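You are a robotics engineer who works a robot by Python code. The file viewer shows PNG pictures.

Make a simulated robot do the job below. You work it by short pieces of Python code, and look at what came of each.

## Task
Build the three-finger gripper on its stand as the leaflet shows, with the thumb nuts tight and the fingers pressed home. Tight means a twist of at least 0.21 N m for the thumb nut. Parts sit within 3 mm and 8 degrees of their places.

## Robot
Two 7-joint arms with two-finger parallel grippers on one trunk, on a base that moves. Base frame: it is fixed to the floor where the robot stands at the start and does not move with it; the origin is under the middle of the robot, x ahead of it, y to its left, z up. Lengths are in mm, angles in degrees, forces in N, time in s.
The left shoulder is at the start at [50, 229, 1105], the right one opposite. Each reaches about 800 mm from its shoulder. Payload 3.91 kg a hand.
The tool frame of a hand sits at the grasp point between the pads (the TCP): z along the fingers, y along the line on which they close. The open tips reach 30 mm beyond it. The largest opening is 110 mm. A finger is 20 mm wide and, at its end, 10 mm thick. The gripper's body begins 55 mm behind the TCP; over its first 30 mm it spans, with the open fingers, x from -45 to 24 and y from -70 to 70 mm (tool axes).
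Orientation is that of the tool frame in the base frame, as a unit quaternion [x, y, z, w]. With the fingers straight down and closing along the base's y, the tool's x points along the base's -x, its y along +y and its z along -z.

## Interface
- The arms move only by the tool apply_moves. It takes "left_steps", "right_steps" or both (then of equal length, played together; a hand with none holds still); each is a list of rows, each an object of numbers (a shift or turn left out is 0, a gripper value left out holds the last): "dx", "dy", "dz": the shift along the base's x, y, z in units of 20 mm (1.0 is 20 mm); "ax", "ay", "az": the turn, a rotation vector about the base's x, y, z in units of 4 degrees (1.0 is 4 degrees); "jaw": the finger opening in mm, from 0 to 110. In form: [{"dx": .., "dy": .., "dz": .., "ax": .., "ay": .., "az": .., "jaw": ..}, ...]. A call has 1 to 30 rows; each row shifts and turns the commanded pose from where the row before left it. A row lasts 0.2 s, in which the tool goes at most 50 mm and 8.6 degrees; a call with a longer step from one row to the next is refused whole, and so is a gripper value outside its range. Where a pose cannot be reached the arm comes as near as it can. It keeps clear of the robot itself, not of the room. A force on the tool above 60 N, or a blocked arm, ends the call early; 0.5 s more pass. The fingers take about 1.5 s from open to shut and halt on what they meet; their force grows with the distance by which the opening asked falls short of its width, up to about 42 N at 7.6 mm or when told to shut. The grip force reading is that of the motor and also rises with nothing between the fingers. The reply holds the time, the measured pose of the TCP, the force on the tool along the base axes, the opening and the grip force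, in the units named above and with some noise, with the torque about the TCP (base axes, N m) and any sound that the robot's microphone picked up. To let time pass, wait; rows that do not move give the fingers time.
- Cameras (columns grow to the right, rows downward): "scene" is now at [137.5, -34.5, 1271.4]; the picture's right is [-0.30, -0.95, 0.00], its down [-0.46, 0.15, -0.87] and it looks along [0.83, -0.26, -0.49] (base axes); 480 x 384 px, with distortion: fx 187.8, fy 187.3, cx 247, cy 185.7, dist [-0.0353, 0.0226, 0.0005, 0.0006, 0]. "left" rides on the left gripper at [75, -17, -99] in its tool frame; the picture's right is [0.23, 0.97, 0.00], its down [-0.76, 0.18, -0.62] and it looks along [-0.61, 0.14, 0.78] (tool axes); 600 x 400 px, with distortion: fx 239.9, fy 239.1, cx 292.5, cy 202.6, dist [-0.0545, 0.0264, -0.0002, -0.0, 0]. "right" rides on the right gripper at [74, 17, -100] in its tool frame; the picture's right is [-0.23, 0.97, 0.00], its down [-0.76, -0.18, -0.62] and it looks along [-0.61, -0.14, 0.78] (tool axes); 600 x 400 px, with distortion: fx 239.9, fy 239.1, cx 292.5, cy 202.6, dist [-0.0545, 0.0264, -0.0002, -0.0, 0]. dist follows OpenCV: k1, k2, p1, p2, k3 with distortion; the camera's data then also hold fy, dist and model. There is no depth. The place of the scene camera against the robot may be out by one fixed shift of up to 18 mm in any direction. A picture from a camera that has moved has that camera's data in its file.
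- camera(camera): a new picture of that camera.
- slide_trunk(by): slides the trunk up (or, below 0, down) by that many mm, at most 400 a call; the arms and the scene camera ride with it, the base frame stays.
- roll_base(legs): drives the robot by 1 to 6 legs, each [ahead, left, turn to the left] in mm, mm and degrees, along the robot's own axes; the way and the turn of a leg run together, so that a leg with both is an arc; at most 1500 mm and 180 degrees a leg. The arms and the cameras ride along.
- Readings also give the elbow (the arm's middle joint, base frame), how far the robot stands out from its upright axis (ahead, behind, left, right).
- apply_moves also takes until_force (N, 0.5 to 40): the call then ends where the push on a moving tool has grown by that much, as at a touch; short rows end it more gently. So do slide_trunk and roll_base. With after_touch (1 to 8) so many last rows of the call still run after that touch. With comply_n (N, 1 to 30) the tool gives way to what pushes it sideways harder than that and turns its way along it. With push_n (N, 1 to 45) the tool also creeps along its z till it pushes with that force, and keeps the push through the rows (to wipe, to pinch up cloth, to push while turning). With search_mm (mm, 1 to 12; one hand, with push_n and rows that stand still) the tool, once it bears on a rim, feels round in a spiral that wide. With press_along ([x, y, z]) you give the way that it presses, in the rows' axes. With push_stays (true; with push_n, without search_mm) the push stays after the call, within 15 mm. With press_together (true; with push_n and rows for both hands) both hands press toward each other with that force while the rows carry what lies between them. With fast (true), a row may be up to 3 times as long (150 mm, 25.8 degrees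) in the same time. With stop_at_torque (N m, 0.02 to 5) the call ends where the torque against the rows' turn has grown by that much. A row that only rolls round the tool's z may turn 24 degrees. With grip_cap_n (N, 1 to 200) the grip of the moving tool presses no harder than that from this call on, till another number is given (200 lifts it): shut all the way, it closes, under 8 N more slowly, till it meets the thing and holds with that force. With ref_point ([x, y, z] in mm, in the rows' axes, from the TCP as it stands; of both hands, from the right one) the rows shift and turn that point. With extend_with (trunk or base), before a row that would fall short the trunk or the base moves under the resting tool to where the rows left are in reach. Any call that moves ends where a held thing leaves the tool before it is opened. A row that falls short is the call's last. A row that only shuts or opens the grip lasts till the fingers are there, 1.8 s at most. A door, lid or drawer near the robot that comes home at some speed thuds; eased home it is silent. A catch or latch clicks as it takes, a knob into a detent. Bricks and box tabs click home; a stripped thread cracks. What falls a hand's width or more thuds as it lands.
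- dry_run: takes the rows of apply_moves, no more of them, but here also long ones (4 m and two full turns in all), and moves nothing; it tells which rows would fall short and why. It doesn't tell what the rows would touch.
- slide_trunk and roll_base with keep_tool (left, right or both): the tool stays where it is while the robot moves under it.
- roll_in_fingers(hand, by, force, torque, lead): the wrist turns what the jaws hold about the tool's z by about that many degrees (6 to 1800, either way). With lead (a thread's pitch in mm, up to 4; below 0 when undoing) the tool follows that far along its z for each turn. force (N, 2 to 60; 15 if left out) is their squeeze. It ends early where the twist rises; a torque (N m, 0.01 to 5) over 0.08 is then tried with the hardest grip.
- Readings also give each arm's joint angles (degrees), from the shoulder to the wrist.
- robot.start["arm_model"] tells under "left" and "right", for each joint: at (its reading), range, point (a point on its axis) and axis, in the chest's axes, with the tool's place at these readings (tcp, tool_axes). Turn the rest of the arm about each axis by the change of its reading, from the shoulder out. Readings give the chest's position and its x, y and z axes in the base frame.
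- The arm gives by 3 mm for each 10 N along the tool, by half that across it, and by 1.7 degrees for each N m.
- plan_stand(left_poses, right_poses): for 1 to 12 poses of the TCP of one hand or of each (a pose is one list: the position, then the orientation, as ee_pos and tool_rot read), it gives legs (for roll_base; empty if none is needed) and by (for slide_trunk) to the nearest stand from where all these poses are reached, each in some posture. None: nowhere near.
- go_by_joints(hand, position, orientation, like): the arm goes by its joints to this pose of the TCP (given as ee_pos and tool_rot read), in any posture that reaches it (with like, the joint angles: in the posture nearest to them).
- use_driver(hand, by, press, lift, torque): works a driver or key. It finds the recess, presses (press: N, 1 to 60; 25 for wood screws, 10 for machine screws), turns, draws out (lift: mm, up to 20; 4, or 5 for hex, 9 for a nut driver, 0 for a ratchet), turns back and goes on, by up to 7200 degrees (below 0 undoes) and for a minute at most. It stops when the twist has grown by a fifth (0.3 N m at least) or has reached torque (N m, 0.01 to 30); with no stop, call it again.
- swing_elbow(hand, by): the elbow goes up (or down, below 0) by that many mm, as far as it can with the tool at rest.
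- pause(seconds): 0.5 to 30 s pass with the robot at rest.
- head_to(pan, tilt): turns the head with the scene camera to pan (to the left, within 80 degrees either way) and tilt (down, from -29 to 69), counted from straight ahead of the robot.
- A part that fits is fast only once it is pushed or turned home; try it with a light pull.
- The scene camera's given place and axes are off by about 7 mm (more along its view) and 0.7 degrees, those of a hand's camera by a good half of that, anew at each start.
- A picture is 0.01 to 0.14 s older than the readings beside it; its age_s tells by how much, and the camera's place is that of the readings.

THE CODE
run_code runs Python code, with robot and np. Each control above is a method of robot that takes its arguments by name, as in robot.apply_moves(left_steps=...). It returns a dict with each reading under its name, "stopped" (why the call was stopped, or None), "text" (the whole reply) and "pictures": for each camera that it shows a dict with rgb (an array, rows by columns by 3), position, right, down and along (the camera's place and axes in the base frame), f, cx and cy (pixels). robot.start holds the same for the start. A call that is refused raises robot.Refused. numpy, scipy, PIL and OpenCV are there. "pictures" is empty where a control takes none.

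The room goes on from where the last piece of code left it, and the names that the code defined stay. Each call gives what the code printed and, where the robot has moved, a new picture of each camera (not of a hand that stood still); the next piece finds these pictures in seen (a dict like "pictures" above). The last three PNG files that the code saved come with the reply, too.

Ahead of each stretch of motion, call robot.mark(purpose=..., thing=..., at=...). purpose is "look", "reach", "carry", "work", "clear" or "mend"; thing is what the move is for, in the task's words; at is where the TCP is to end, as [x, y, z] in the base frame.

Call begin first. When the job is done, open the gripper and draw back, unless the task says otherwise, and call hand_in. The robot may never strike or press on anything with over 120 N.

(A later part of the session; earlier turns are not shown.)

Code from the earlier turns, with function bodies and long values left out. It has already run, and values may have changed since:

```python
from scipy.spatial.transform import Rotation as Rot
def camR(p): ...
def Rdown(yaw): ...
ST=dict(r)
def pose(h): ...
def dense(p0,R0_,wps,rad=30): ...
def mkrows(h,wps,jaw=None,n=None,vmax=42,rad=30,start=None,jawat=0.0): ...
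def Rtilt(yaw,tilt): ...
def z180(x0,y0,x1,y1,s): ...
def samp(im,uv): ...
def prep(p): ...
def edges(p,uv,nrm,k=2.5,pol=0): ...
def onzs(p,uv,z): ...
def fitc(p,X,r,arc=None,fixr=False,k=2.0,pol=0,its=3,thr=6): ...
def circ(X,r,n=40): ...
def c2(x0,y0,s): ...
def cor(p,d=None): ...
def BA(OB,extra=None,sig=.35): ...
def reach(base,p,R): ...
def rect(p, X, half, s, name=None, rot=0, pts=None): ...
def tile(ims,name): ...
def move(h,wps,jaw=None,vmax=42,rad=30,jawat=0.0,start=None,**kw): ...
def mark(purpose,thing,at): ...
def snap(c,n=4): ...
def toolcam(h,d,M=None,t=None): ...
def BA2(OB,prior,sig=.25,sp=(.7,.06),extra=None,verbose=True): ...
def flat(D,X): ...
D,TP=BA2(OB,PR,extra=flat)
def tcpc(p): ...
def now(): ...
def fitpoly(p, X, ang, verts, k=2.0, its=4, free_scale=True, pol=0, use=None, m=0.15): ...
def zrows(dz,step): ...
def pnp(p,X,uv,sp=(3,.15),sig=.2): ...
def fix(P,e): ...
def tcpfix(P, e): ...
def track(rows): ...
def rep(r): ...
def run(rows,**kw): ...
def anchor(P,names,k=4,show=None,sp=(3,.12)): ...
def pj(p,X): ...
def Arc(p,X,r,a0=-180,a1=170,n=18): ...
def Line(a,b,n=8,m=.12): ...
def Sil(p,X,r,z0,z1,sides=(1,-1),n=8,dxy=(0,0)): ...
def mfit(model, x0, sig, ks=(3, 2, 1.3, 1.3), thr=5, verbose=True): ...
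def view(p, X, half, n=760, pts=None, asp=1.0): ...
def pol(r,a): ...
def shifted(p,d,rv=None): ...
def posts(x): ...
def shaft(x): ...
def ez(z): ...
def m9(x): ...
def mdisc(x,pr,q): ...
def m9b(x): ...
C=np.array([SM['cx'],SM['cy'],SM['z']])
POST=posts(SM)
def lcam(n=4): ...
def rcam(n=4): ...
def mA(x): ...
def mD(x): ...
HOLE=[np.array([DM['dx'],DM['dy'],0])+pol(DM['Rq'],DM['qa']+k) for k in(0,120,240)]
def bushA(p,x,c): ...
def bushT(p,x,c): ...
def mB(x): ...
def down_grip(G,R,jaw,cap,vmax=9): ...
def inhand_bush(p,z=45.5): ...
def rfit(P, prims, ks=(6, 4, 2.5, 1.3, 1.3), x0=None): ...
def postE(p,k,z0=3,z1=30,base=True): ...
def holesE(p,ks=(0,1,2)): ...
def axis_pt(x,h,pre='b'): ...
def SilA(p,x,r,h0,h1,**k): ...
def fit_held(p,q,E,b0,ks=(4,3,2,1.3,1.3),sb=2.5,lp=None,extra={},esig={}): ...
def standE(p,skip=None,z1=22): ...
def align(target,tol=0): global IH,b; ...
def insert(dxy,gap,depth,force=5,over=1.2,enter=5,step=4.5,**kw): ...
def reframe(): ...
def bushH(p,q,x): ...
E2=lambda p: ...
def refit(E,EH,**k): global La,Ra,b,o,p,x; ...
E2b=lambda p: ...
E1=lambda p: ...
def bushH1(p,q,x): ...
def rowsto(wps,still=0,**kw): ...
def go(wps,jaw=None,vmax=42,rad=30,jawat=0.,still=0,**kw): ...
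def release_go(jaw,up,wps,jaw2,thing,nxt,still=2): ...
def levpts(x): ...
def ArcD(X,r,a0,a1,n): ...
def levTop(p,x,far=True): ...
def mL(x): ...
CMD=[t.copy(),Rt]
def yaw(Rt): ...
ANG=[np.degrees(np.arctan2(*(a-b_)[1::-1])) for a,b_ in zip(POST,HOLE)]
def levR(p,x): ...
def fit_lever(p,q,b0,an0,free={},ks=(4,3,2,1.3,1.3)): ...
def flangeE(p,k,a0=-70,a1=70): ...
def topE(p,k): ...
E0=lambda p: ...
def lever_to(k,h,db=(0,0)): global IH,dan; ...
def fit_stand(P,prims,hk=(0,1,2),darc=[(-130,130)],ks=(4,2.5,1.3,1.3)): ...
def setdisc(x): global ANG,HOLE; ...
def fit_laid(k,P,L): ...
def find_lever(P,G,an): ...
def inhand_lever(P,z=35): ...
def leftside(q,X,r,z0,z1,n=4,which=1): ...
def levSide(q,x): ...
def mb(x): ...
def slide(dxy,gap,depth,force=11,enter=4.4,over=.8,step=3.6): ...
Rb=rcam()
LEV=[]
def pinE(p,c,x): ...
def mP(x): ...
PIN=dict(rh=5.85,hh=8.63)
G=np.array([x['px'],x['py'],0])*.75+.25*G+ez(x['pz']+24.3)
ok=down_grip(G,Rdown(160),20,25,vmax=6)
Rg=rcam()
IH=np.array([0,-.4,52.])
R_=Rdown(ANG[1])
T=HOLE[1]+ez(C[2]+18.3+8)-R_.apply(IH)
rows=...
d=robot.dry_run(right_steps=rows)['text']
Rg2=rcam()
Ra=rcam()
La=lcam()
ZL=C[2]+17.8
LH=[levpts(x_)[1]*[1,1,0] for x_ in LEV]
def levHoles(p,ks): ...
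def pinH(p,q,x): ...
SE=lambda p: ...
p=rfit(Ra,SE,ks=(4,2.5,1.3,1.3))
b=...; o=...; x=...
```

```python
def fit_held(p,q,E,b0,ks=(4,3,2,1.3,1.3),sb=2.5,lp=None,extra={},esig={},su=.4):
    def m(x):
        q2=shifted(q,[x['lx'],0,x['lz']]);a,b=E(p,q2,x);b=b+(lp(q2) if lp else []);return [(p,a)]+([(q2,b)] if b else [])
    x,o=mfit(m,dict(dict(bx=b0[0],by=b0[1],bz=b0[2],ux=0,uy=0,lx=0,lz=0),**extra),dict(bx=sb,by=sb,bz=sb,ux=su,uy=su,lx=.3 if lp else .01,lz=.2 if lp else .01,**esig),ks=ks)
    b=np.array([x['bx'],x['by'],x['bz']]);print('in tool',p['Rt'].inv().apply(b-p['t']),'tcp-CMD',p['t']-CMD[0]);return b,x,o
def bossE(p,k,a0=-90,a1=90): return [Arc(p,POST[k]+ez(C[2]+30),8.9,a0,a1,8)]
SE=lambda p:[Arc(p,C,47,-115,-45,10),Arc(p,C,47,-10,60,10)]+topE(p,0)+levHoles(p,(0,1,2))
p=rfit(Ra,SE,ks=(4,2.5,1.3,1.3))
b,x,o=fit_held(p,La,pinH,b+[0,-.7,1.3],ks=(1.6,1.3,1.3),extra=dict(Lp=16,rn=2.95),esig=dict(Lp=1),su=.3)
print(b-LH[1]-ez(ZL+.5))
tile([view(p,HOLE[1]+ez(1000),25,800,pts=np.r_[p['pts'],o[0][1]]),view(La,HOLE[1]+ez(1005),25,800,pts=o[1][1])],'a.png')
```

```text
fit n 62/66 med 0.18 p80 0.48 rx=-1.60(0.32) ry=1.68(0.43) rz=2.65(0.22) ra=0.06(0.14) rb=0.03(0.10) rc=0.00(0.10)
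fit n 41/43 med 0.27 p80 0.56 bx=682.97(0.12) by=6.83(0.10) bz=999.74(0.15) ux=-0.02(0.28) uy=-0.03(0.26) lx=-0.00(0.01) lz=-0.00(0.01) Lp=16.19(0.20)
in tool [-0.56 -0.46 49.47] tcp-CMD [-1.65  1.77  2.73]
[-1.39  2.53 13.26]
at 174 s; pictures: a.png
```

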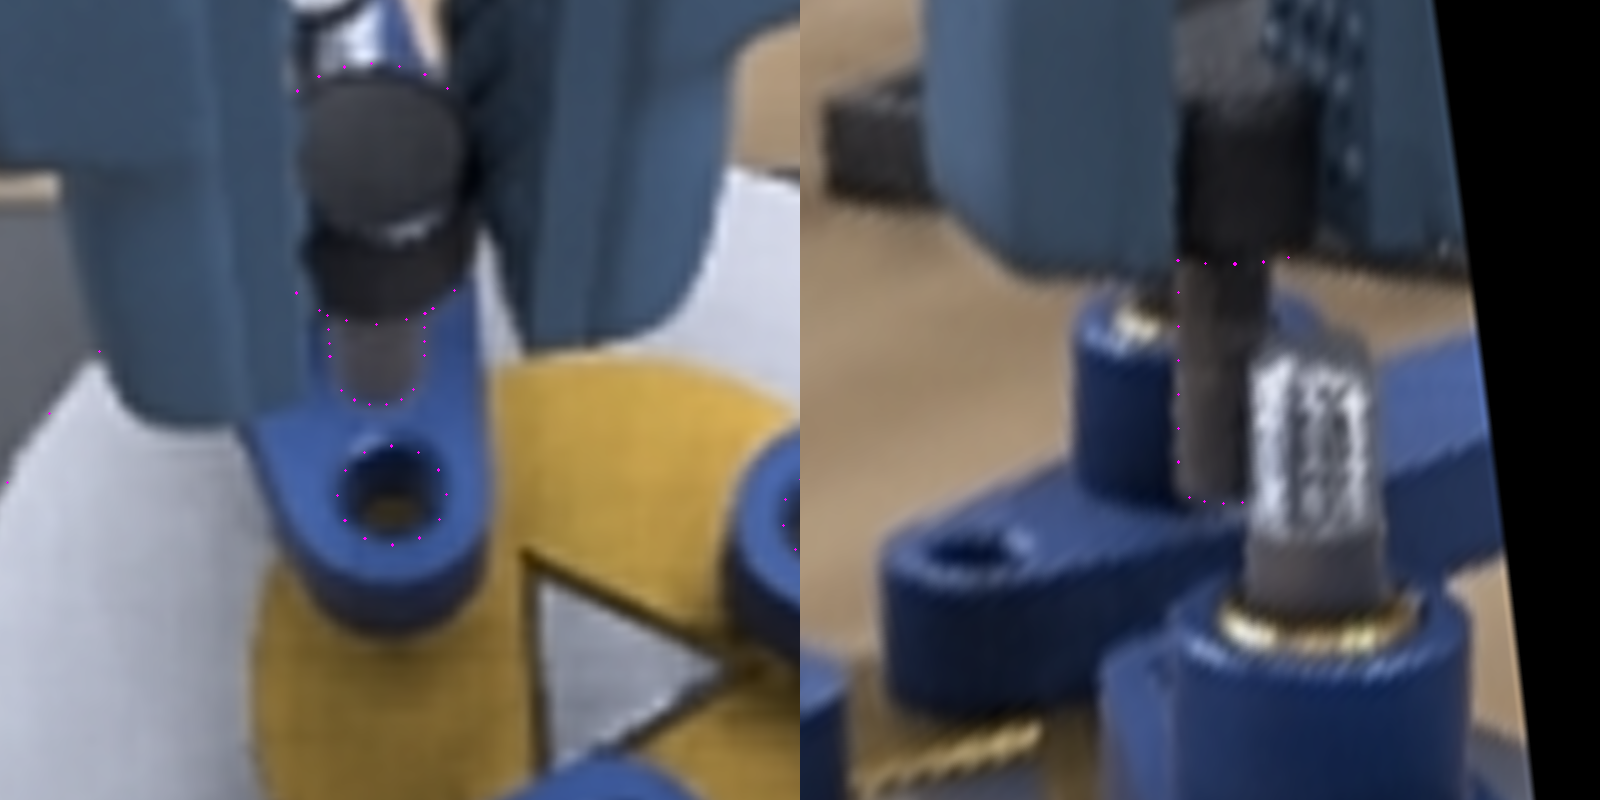

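```python
def approach(target,gain=.75,vmax=5,lead=.55):
    # correct in-hand offset fully, the arm's own scatter in part
    global IH
    IH=p['Rt'].inv().apply(b-p['t']);e=p['t']-CMD[0];CMD[0]=CMD[0]+e*[gain,gain,.9];T=target-(b-p['t'])
    return go([(T+ez((CMD[0]-T)[2]*lead),None),(T,None)],vmax=vmax,until_force=5,rad=3)
PL=dict(Lp=16.1,rn=2.95)
tgt=.5*(LH[1]+HOLE[1])+ez(ZL+.5)
approach(tgt+ez(2.8))
Ra=rcam();La=lcam();SE1=lambda p:[Arc(p,C,47,-115,-45,10),Arc(p,C,47,-10,60,10)]+topE(p,0)+levHoles(p,(0,2))+[Arc(p,LH[1]+ez(ZL),3.65,-70,70,6)]
p=rfit(Ra,SE1,ks=(4,2.5,1.3,1.3))
def pinH(p,q,x):
    L=x['Lp']
    return [SilA(p,x,x['rn'],3,7,n=4),Arc(p,axis_pt(x,L+.3),5.85,-50,50,7),Arc(p,axis_pt(x,L+9),5.85,135,225,7)],[leftside(q,axis_pt(x,5),x['rn'],x['bz']+5,x['bz']+13,6),Arc(q,axis_pt(x,L+.3),5.85,-20,30,5)]
b,x,o=fit_held(p,La,pinH,p['t']+p['Rt'].apply(IH),ks=(1.5,1.3,1.3),extra=PL,su=.1,sb=.4);d=tgt-b;print(-d)
tile([view(p,HOLE[1]+ez(995),25,800,pts=np.r_[p['pts'],o[0][1]]),view(La,HOLE[1]+ez(1000),25,800,pts=o[1][1])],'a.png')
```

```text
t 174.9 CMD [ 684.48    3.79 1038.76] cam-CMD [-0.93 -0.37 -2.41] rd-CMD [ 0.22 -0.09  0.34] yaw 114.34 lean [-0.07 -0.06] F [-0.1, -0.6, -0.4] T [0.0, -0.02, -0.03] open 10.6 g 22.0 j7 137.8 
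fit n 55/60 med 0.16 p80 0.40 rx=0.43(0.31) ry=-0.95(0.28) rz=-1.65(0.19) ra=0.01(0.09) rb=0.02(0.09) rc=-0.05(0.12)
fit n 29/33 med 0.24 p80 0.78 bx=685.32(0.08) by=3.57(0.12) bz=987.81(0.13) ux=0.00(0.10) uy=-0.00(0.10) lx=-0.00(0.01) lz=-0.00(0.01)
in tool [-0.48 -0.69 49.31] tcp-CMD [ 0.46 -0.92 -1.64]
[ 0.71 -0.87  1.33]
at 175 s; pictures: scene, right, a.png
```

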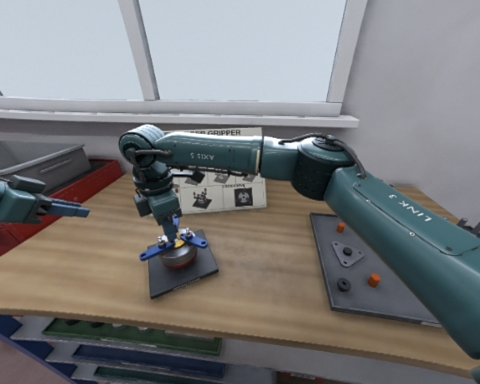

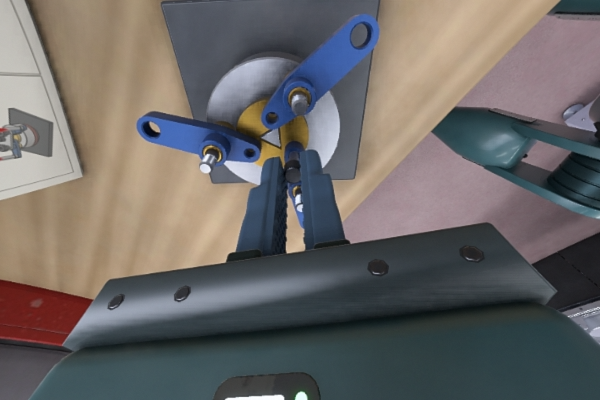

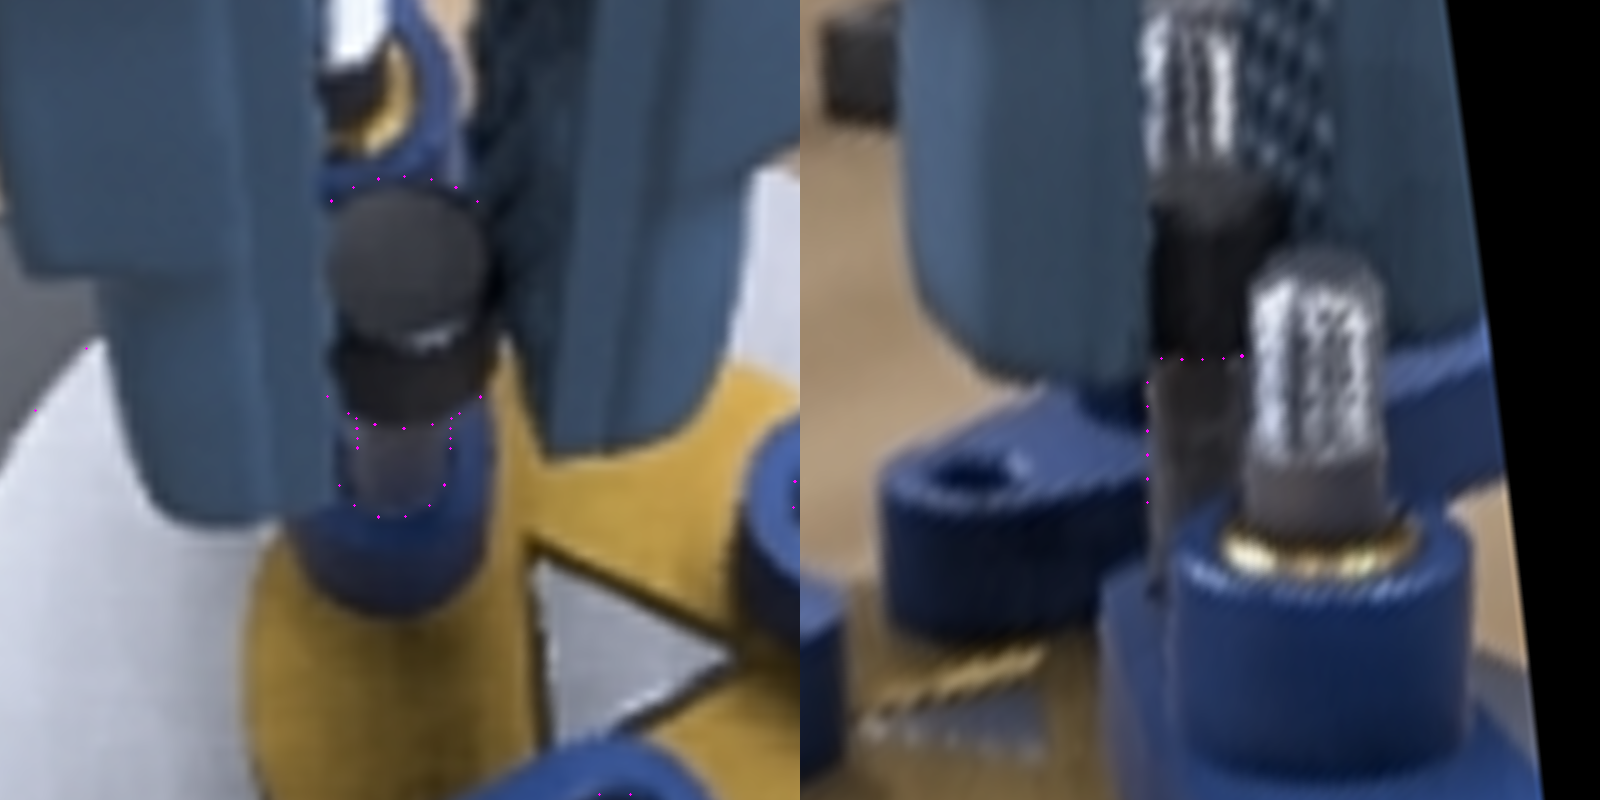

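```python
CMD[0]=p['t'].copy()
r=slide(d[:2]*.8,-d[2],16.1,force=8,enter=11.5,over=.5)
Ra=rcam();La=lcam()
tile([view(Ra,HOLE[1]+ez(990),30,700),view(La,HOLE[1]+ez(995),30,700)],'a.png')
```

```text
t 178.4 CMD [ 684.38    3.57 1019.19] cam-CMD [-1.21  1.48  0.79] rd-CMD [0.62 1.33 1.81] yaw 114.38 lean [-0.04 -0.1 ] F [0.7, 0.0, 0.2] T [0.02, 0.01, 0.0] open 10.6 g 21.5 j7 138.2 
went down 18.1 of 17.4
at 178 s; pictures: scene, right, a.png
```

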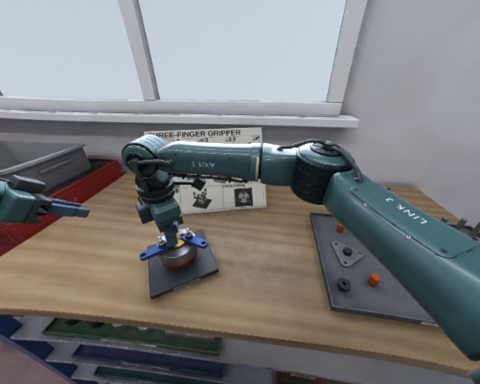

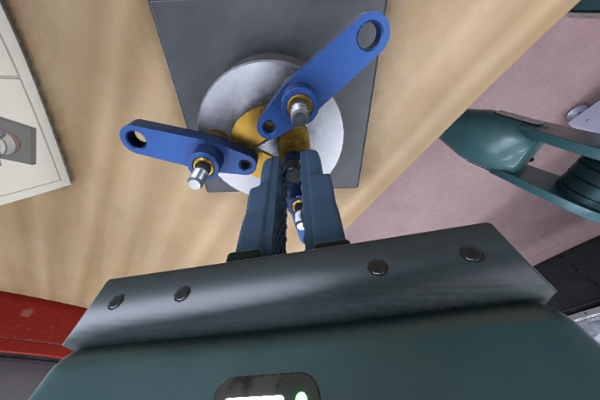

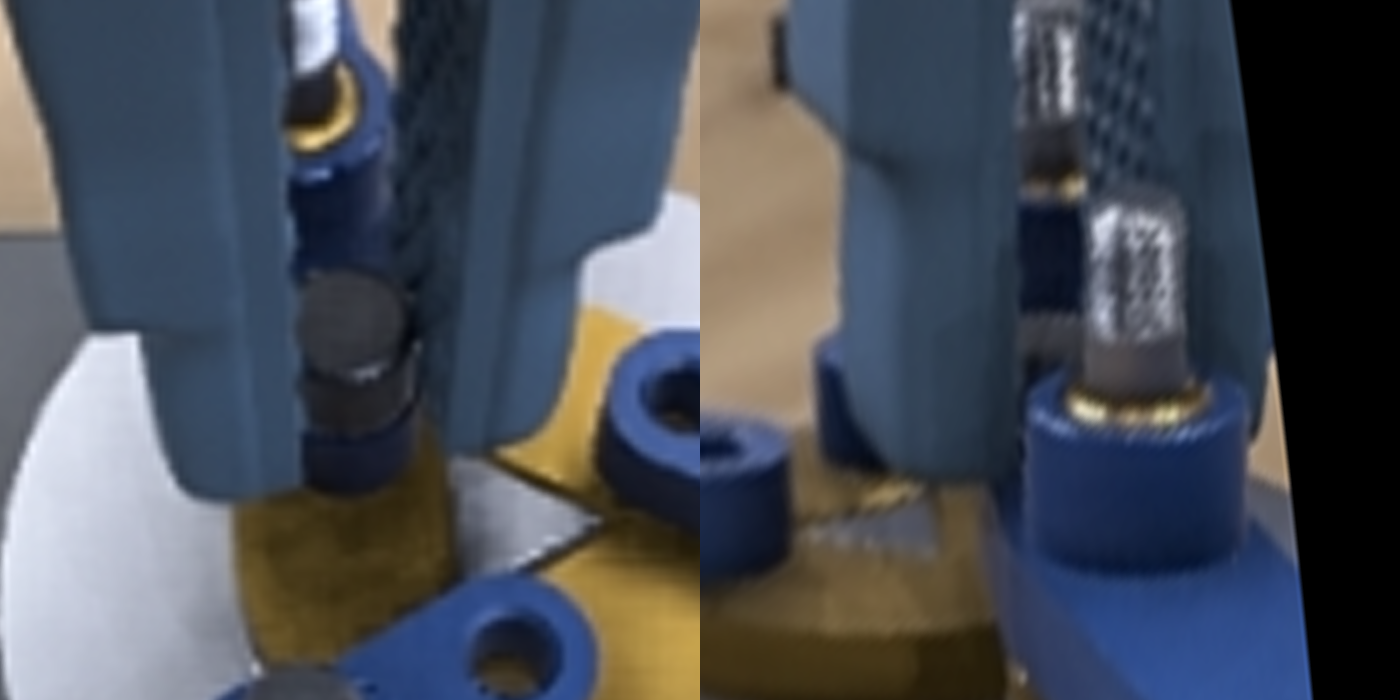

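```python
r=run(zrows(-1.8,.9),until_force=4)
CMD[0][2]=now()[0][2]-.3
G=TP['pin2']*[1,1,0]
pics=release_go(17,52,[(CMD[0]+[-40,-130,58],Rdown(175)),(np.array([520,-420,1060.]),Rdown(-90)),(G+[0,10,1025],Rdown(-30)),(G+ez(1000),None),(G+ez(974),None)],22,'pin','pin',still=1)
Rb=rcam()
def find_pin(P,G,ks):
    def mP(x): return [(P,sum([pinE(P,np.array([x['px'],x['py'],x['pz']])+pol(40*k,x['an']),x) for k in ks],[]))]
    t=P['data'][0]-P['cmd'];return mfit(mP,dict(PIN,px=G[0]-t[0],py=G[1]-t[1],pz=931.2-t[2]*.5,an=-111),dict(px=3,py=3,pz=1.5,an=.5),ks=(5,3,2,1.3,1.3))
x,o=find_pin(Rb,G,(0,1))
tile([view(pics[0],C+ez(15),60,600),view(pics[1],C+ez(15),50,600),view(Rb,G+ez(925),50,600,pts=o[0][1])],'a.png')
```

```text
t 179.8 CMD [ 684.38    3.57 1017.39] cam-CMD [-0.34  1.24  1.15] rd-CMD [1.12 1.13 3.41] yaw 114.34 lean [-0.03 -0.13] F [0.5, -0.7, 1.4] T [-0.01, 0.03, -0.01] open 10.6 g 22.6 j7 138.1 ["stopped in row 2 (right hand): the force on the tool changed by as much as was asked; the commanded pose now lies on the row's line, as far along as the tool got"]
t 181.3 CMD [ 684.38    3.57 1070.24] cam-CMD [-0.71  1.84  1.79] rd-CMD [-0.18  2.73  2.76] yaw 114.37 lean [-0.05 -0.06] F [-0.5, 0.2, 0.4] T [-0.01, -0.01, 0.0] open 16.5 g 0.1 j7 137.1 
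Traceback (most recent call last):
  File "code93", line 5, in <module>
    pics=release_go(17,52,[(CMD[0]+[-40,-130,58],Rdown(175)),(np.array([520,-420,1060.]),Rdown(-90)),(G+[0,10,1025],Rdown(-30)),(G+ez(1000),None),(G+ez(974),None)],22,'pin','pin',still=1)
  File "code61", line 10, in release_go
    d=robot.dry_run(right_steps=rows)['text']
      ~~~~~~~~~~~~~^^^^^^^^^^^^^^^^^^
Refused: the rows must be a list of 1 to 30 entries
at 181 s; pictures: scene, right
```

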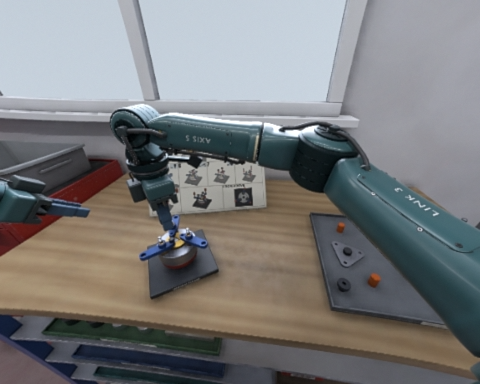

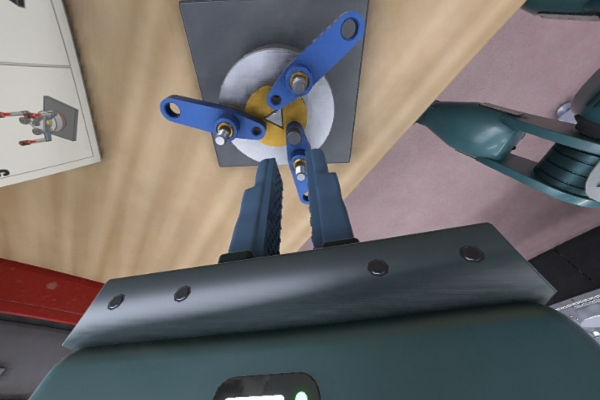

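```python
pics=(rcam(),lcam());mark('reach','pin',G+ez(955))
rows=rowsto([(CMD[0]+[-50,-150,3],Rdown(155)),(G+[0,10,1035],Rdown(-125)),(G+ez(1000),None),(G+ez(974),None)],jaw=22,rad=40,still=1)
d=robot.dry_run(right_steps=rows)['text'];assert 'every row' in d,d
run(rows);Rb=rcam()
def find_pin(P,G,ks):
    def mP(x): return [(P,sum([pinE(P,np.array([x['px'],x['py'],x['pz']])+pol(40*k,x['an']),x) for k in ks],[]))]
    t=P['data'][0]-P['cmd'];return mfit(mP,dict(PIN,px=G[0]-t[0],py=G[1]-t[1],pz=931.2-t[2]*.5,an=-111),dict(px=3,py=3,pz=1.5,an=.5),ks=(5,3,2,1.3,1.3))
x,o=find_pin(Rb,G,(0,1))
tile([view(pics[0],C+ez(15),60,600),view(pics[1],C+ez(15),50,600),view(Rb,G+ez(925),50,600,pts=o[0][1])],'a.png')
```

```text
t 185.8 CMD [ 444.48 -589.79  974.  ] cam-CMD [-1.   -0.57  3.02] rd-CMD [-1.48  1.39  2.1 ] yaw -125.01 lean [ 0.03 -0.06] F [0.7, -0.2, -0.2] T [-0.01, 0.01, -0.01] open 21.7 g 0.1 j7 -50.7 
fit n 29/44 med 0.09 p80 0.15 px=446.09(0.29) py=-589.78(0.27) pz=929.03(0.74) an=-111.01(0.19)
at 186 s; pictures: scene, right, a.png
```

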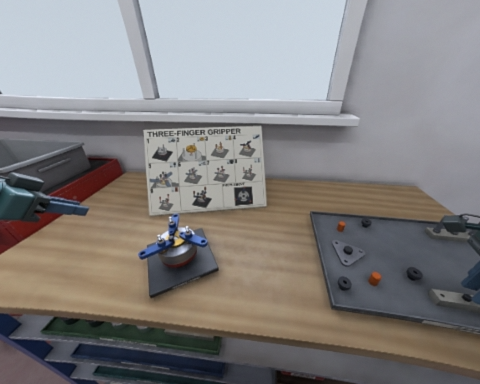

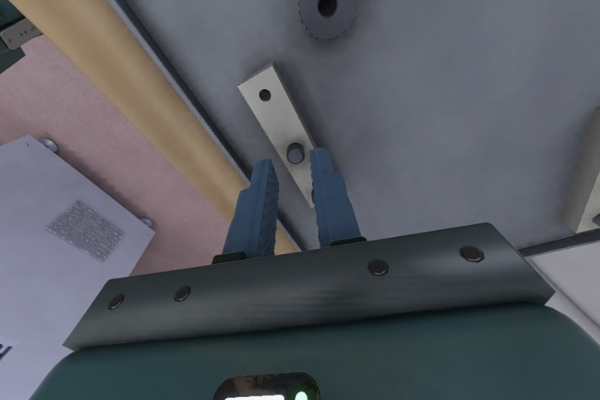

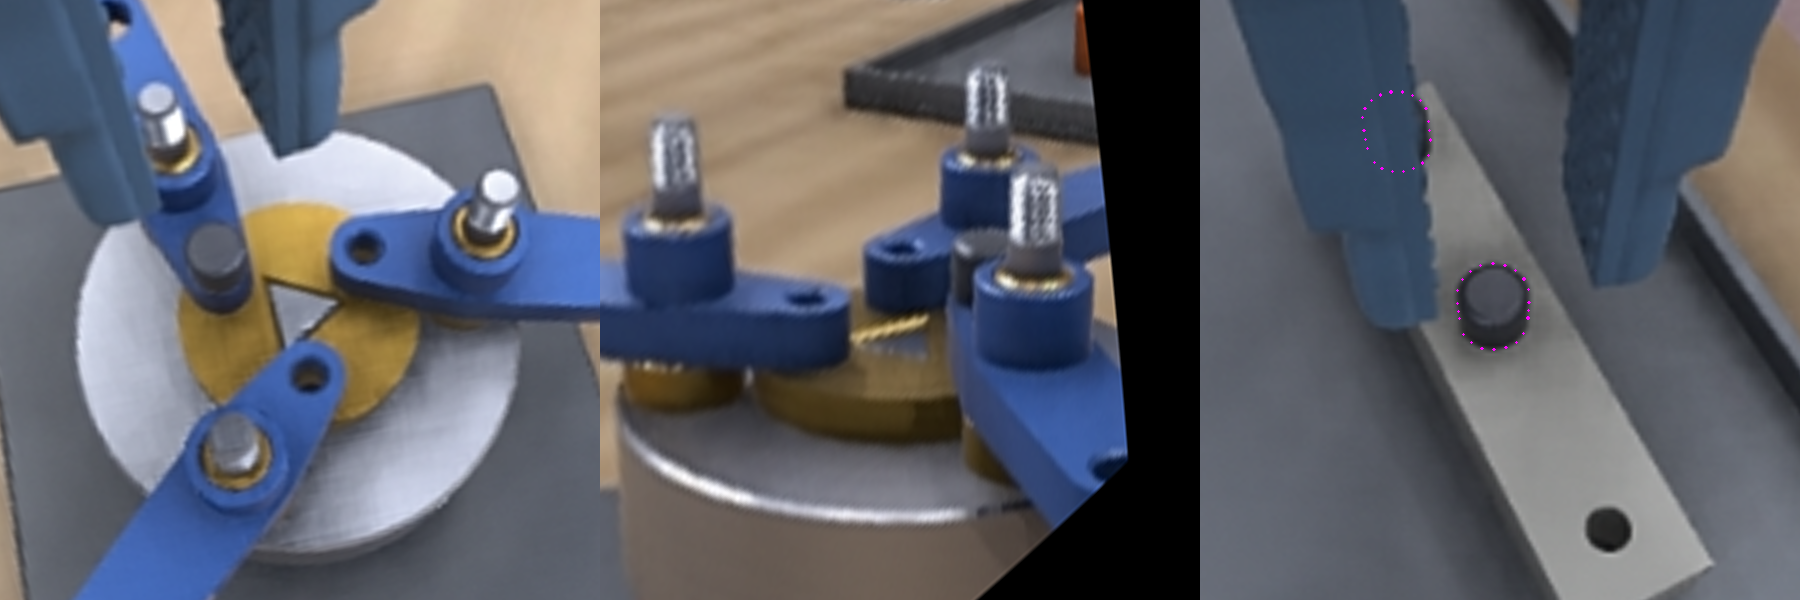

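```python
CMD[1]=Rb['Rt'];G=np.array([x['px'],x['py'],0])*.8+.2*G+ez(.8*x['pz']+.2*931.5+24.3)
ok=down_grip(G,Rdown(-125),20,25,vmax=6);assert ok and 9.5<ST['right_opening']<13
Rg=rcam();reframe()
IH=np.array([0,-.4,50.]);R_=Rdown(ANG[0]);T=HOLE[0]+ez(C[2]+18.3+11)-R_.apply(IH);mark('carry','pin',T-ez(27))
rows=zrows(21,7);track(rows)
rows2=rowsto([(CMD[0]+[0,0,50],None),(np.array([600,-280,1090.]),Rdown(-50)),(T+[-10,-50,44],R_),(T+ez(40),R_),(T,None)],rad=30,still=1);track(zrows(-21,7))
rows=rows+rows2
d=robot.dry_run(right_steps=rows)['text'];print(len(rows),d);assert 'every row' in d
run(rows);Ra=rcam();La=lcam()
tile([view(Rg,G-ez(30),30,500),view(Ra,HOLE[0]+ez(1000),45,650),view(La,HOLE[0]+ez(1000),35,650)],'a.png')
```

```text
t 187.5 CMD [ 445.77 -589.78  953.82] cam-CMD [ 1.04 -1.02  1.85] rd-CMD [ 0.83 -0.52  2.78] yaw -125.03 lean [ 0.05 -0.03] F [-0.1, -0.2, 0.0] T [0.0, 0.01, 0.0] open 19.5 g 0.0 j7 -50.7 
t 188.8 CMD [ 445.77 -589.78  953.82] cam-CMD [ 0.29 -0.83  1.49] rd-CMD [-0.07 -0.52  2.58] yaw -125.13 lean [0.02 0.07] F [-1.76, 0.7, 0.21] T [-0.01, 0.08, 0.03] open 10.7 g 21.8 j7 -50.7 
26 every row is in reach
t 194.3 CMD [ 714.03    9.28 1047.48] cam-CMD [-1.22  0.95 -2.83] rd-CMD [-1.53  0.72 -3.18] yaw -5.23 lean [-0.19  0.  ] F [-0.4, 0.4, 0.4] T [0.01, 0.0, -0.01] open 10.7 g 22.2 j7 -109.4
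at 194 s; pictures: scene, right, a.png
```

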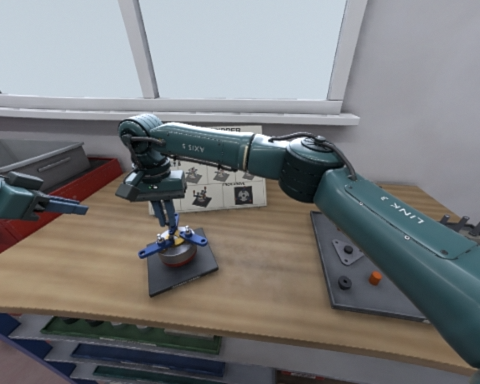

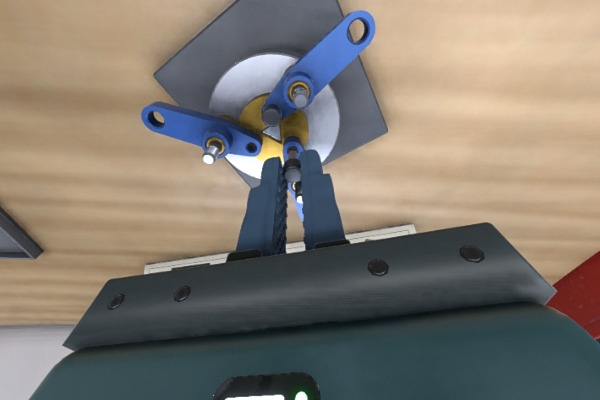

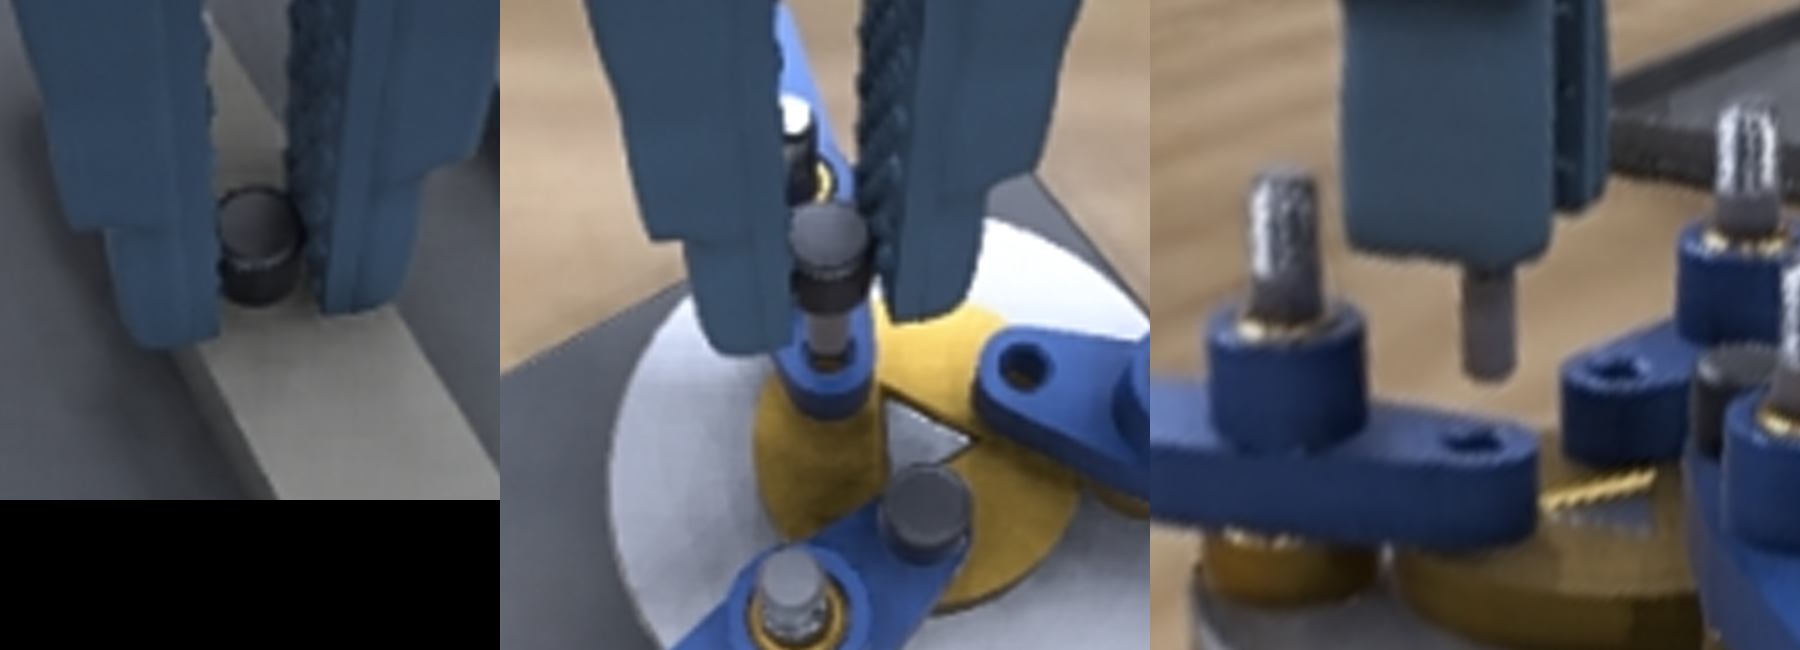

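```python
def pinH(p,q,x):
    L=x['Lp']
    return [SilA(p,x,x['rn'],2,7,n=4),Arc(p,axis_pt(x,L+.3),5.85,-50,50,7),Arc(p,axis_pt(x,L+9),5.85,135,225,7)],[SilA(q,x,x['rn'],4,11,n=5)]+([Arc(q,axis_pt(x,.3),x['rn']-.3,-40,40,4)] if x['bz']>ZL+3 else [])
SE=lambda p:[Arc(p,C,47,-115,-45,10),Arc(p,C,47,-10,60,10)]+topE(p,2)+levHoles(p,(2,))+[Arc(p,LH[0]+ez(ZL),3.65,-70,70,6)]+[Arc(p,levpts(LEV[k])[2]+ez(9.5),5.3,-180,150,12) for k in(2,)]
p=rfit(Ra,SE,ks=(4,2.5,1.3,1.3))
b,x,o=fit_held(p,La,pinH,p['t']+p['Rt'].apply([0,-.4,50.5]),ks=(3,2,1.3,1.3),extra=PL,su=.7)
print(b-LH[0]-ez(ZL+.5))
f=fitc(La,LH[0]+ez(ZL+.3),3.6,k=1.2,fixr=True);print('hole from left',f['X']-LH[0])
tile([view(p,HOLE[0]+ez(995),55,800,pts=np.r_[p['pts'],o[0][1]]),view(La,HOLE[0]+ez(995),20,800,pts=np.r_[o[1][1],circ(LH[0]+ez(ZL+.3),3.65,16)])],'a.png')
```

```text
fit n 60/60 med 0.19 p80 0.51 rx=-1.05(0.62) ry=1.02(0.57) rz=-3.72(0.29) ra=-0.42(0.19) rb=-0.11(0.21) rc=0.06(0.12)
fit n 33/36 med 0.11 p80 0.30 bx=712.29(0.14) by=8.56(0.19) bz=994.09(0.17) ux=2.40(0.69) uy=0.35(0.70) lx=0.00(0.01) lz=0.00(0.01)
in tool [ 0.8  -0.83 49.99] tcp-CMD [-0.84  0.4  -3.42]
[-1.69  0.44  7.61]
hole from left [  0.6   -0.05 986.28]
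at 194 s; pictures: a.png
```

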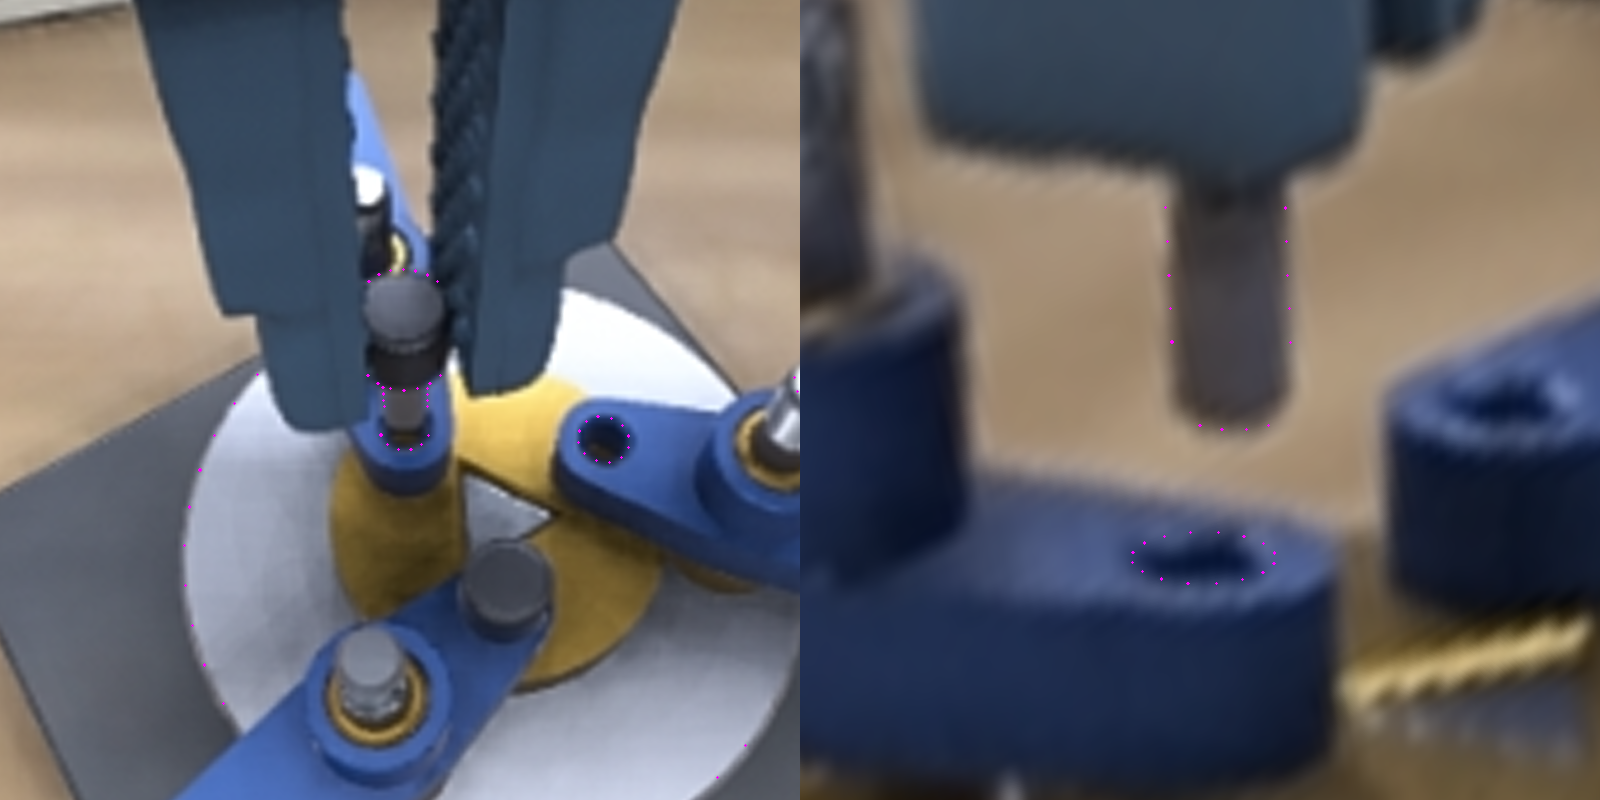

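```python
def approach(target,gain=.75,vmax=5,lead=.55,dR=None):
    global IH
    IH=p['Rt'].inv().apply(b-p['t']);e=p['t']-CMD[0];CMD[0]=CMD[0]+e*[gain,gain,.9];dR=dR or Rot.identity();T=target-dR.apply(b-p['t']);R_=dR*CMD[1]
    return go([(T+ez((CMD[0]-T)[2]*lead),R_),(T,None)],vmax=vmax,until_force=5,rad=3)
tgt=.5*(LH[0]+HOLE[0])+[.2,0,ZL+.5]
approach(tgt+ez(2.8),dR=Rot.from_euler('y',-1.6,degrees=True),vmax=3.5)
Ra=rcam();La=lcam();p=rfit(Ra,SE,ks=(4,2.5,1.3,1.3))
b,x,o=fit_held(p,La,pinH,p['t']+p['Rt'].apply(IH),ks=(2,1.3,1.3),extra=PL,su=.7,sb=.6);d=tgt-b;print(-d)
im=[view(p,HOLE[0]+ez(995),25,500,pts=np.r_[p['pts'],o[0][1]]),view(La,HOLE[0]+ez(995),20,500,pts=np.r_[o[1][1]])]
if np.hypot(*d[:2])<1.3 and -d[2]>.8:
    CMD[0]=p['t'].copy();r=slide(d[:2]*.8,-d[2],16.1,force=7,enter=11.5,over=2);Ra=rcam();La=lcam();im+=[view(Ra,HOLE[0]+ez(990),25,500)]
tile(im,'a.png')
```

```text
t 195.7 CMD [ 713.68    9.61 1039.26] cam-CMD [0.16 0.15 1.01] rd-CMD [0.82 0.89 1.54] yaw -5.18 lean [ 1.61 -0.01] F [0.3, -0.5, -0.8] T [0.0, -0.02, 0.0] open 10.7 g 21.8 j7 -108.3 
fit n 59/60 med 0.18 p80 0.50 rx=-0.82(0.55) ry=0.77(0.49) rz=-0.24(0.26) ra=-0.71(0.17) rb=-0.40(0.19) rc=0.07(0.12)
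fit n 33/36 med 0.19 p80 0.41 bx=714.53(0.13) by=7.90(0.16) bz=989.81(0.26) ux=0.08(0.62) uy=0.85(1.03) lx=0.00(0.01) lz=0.00(0.01)
in tool [ 0.7  -0.85 50.03] tcp-CMD [-0.13 -0.31  0.56]
[ 0.35 -0.6   3.33]
t 199.6 CMD [ 713.27    9.79 1018.4 ] cam-CMD [-0.73 -0.03  1.65] rd-CMD [-0.07  0.41  1.9 ] yaw -5.28 lean [ 1.64 -0.12] F [0.2, 0.3, -0.1] T [0.0, 0.0, -0.02] open 10.7 g 22.4 j7 -107.7 
went down 20.5 of 19.4
at 200 s; pictures: scene, right, a.png
```

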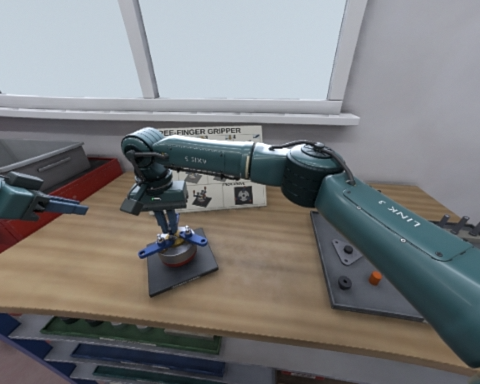

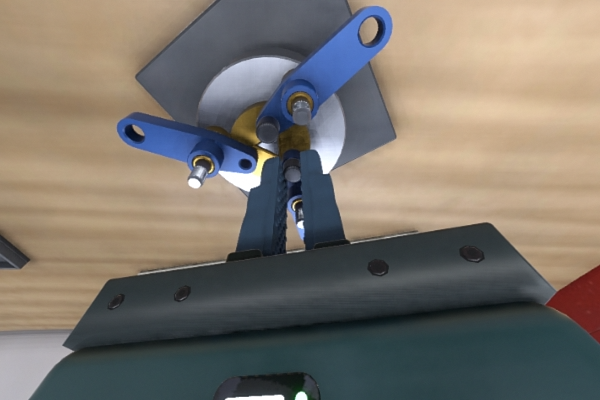

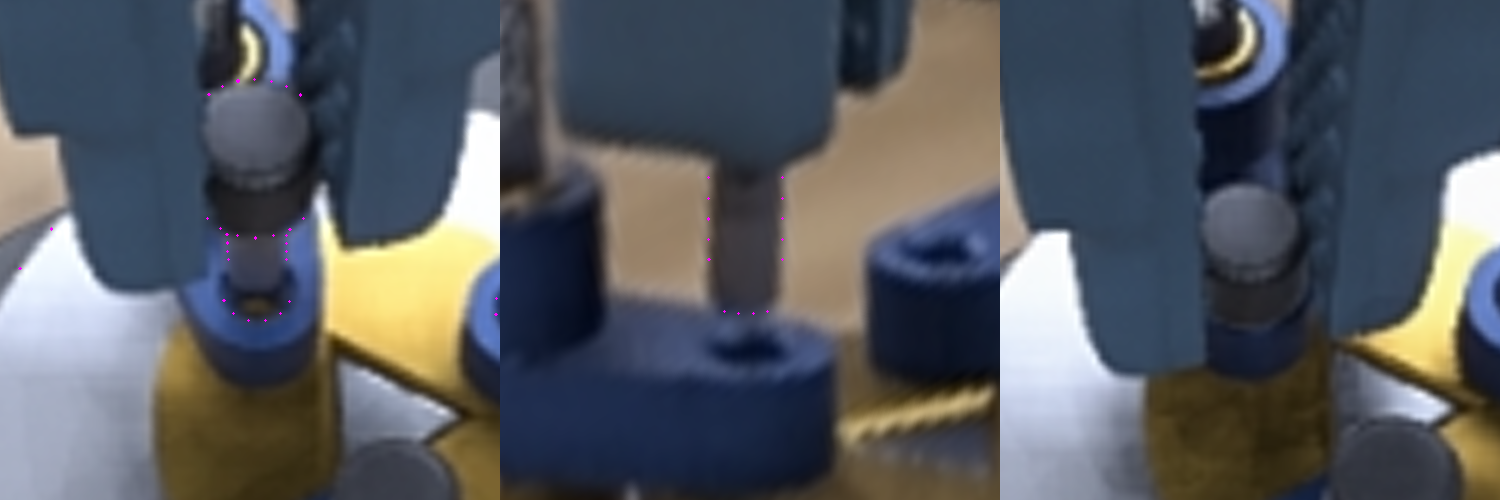

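```python
G=TP['pin3']*[1,1,0]
pics=release_go(17,52,[(CMD[0]+[-40,-130,58],Rdown(-25)),(G+[0,10,1030],Rdown(-100)),(G+ez(1000),None),(G+ez(974),None)],22,'pin','pin',still=1)
Rb=rcam()
def mP(x):
    c=np.array([x['px'],x['py'],x['pz']]);return [(Rb,pinE(Rb,c,x)+[Arc(Rb,c+pol(-40*k,-111)-ez(9.3),x['r0'],n=12,a1=150) for k in(1,2)])]
t=Rb['data'][0]-Rb['cmd'];x,o=mfit(mP,dict(PIN,px=G[0]-t[0],py=G[1]-t[1],pz=931.2-t[2]*.5,r0=3.3),dict(px=3,py=3,pz=1.5,r0=.3),ks=(5,3,2,1.3,1.3))
tile([view(pics[0],C+ez(15),60,600),view(pics[1],C+ez(15),50,600),view(Rb,G+ez(925)+pol(-30,-111),70,600,pts=o[0][1])],'a.png')
```

```text
t 200.9 CMD [ 713.27    9.79 1070.4 ] cam-CMD [ 2.13 -0.08  0.48] rd-CMD [0.63 0.51 2.  ] yaw -5.25 lean [ 1.66 -0.12] F [-0.5, -0.3, 0.5] T [-0.02, -0.01, 0.0] open 16.8 g 0.1 j7 -109.5 
t 205.2 CMD [ 429.73 -626.99  974.  ] cam-CMD [-3.18  0.45  1.33] rd-CMD [-2.33  1.69  1.7 ] yaw -100.05 lean [-0.11 -0.14] F [0.3, -0.3, -0.7] T [0.01, 0.02, -0.01] open 22.0 g 0.0 j7 -83.7 
fit n 40/46 med 0.10 p80 0.20 px=433.72(0.05) py=-627.88(0.08) pz=930.22(0.24) r0=3.48(0.05)
at 205 s; pictures: scene, right, a.png
```

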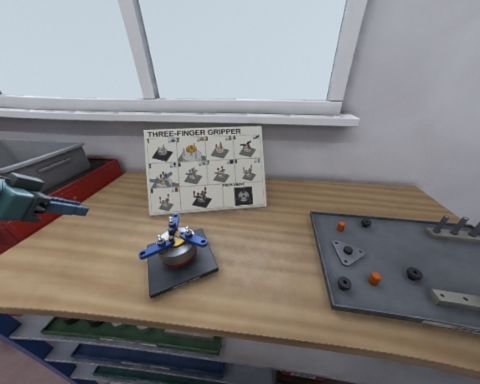

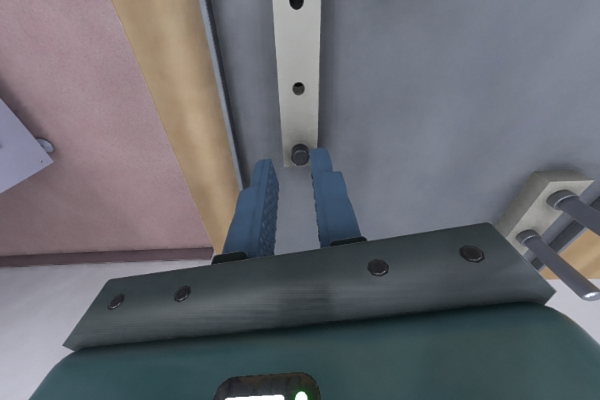

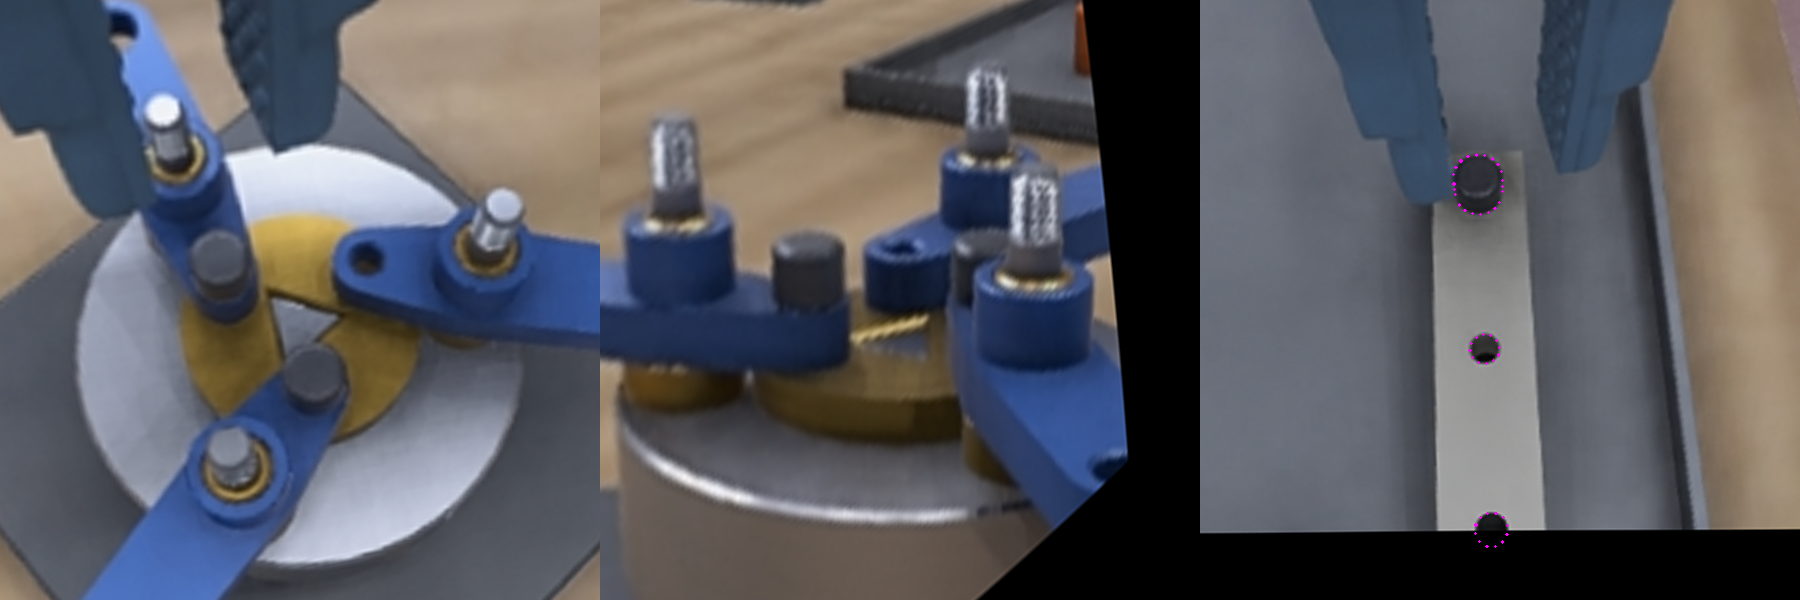

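```python
CMD[1]=Rb['Rt'];G=np.array([x['px'],x['py'],0])*.8+.2*G+ez(.8*x['pz']+.2*931.5+24.3)
ok=down_grip(G,Rdown(-100),21,25,vmax=6);assert ok and 9.5<ST['right_opening']<13
Rg=rcam();reframe();CMD[0][2]+=.7
IH=np.array([0,-.4,50.]);R_=Rdown(ANG[2]);T=HOLE[2]+ez(C[2]+18.3+12)-R_.apply(IH);mark('carry','pin',T-ez(28))
def lift_then(h,wps,step=7,**k):
    rows=zrows(h,step);track(rows);rows2=rowsto(wps,**k);track(zrows(-h,step));rows=rows+rows2
    d=robot.dry_run(right_steps=rows)['text'];assert 'every row' in d,d
    return run(rows)
lift_then(21,[(CMD[0]+[0,0,71],None),(np.array([600,-280,1090.]),Rdown(-118)),(T+[-10,-50,44],R_),(T+ez(40),R_),(T,None)],rad=30,still=1)
Ra=rcam();La=lcam()
tile([view(Rg,G-ez(30),30,500),view(Ra,HOLE[2]+ez(1000),45,650),view(La,HOLE[2]+ez(1000),35,650)],'a.png')
```

```text
t 206.7 CMD [ 432.92 -627.7   954.78] cam-CMD [-1.8   0.99  0.83] rd-CMD [-3.02  2.4   1.12] yaw -100.04 lean [-0.03  0.17] F [0.0, 0.2, 0.5] T [0.01, 0.0, 0.02] open 22.0 g 0.0 j7 -83.7 
t 208.0 CMD [ 432.92 -627.7   954.78] cam-CMD [-1.77  1.06  0.84] rd-CMD [-3.02  2.5   1.12] yaw -100.01 lean [-0.02  0.16] F [0.14, -0.15, 0.05] T [0.02, 0.01, 0.02] open 10.9 g 22.1 j7 -83.7 
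t 213.3 CMD [ 703.47  -18.74 1048.48] cam-CMD [ 0.51  1.68 -1.47] rd-CMD [ 0.33  2.64 -1.88] yaw -127.20 lean [0.09 0.  ] F [0.2, -0.1, -0.5] T [0.0, 0.02, -0.03] open 10.9 g 22.7 j7 15.5
at 213 s; pictures: scene, right, a.png
```

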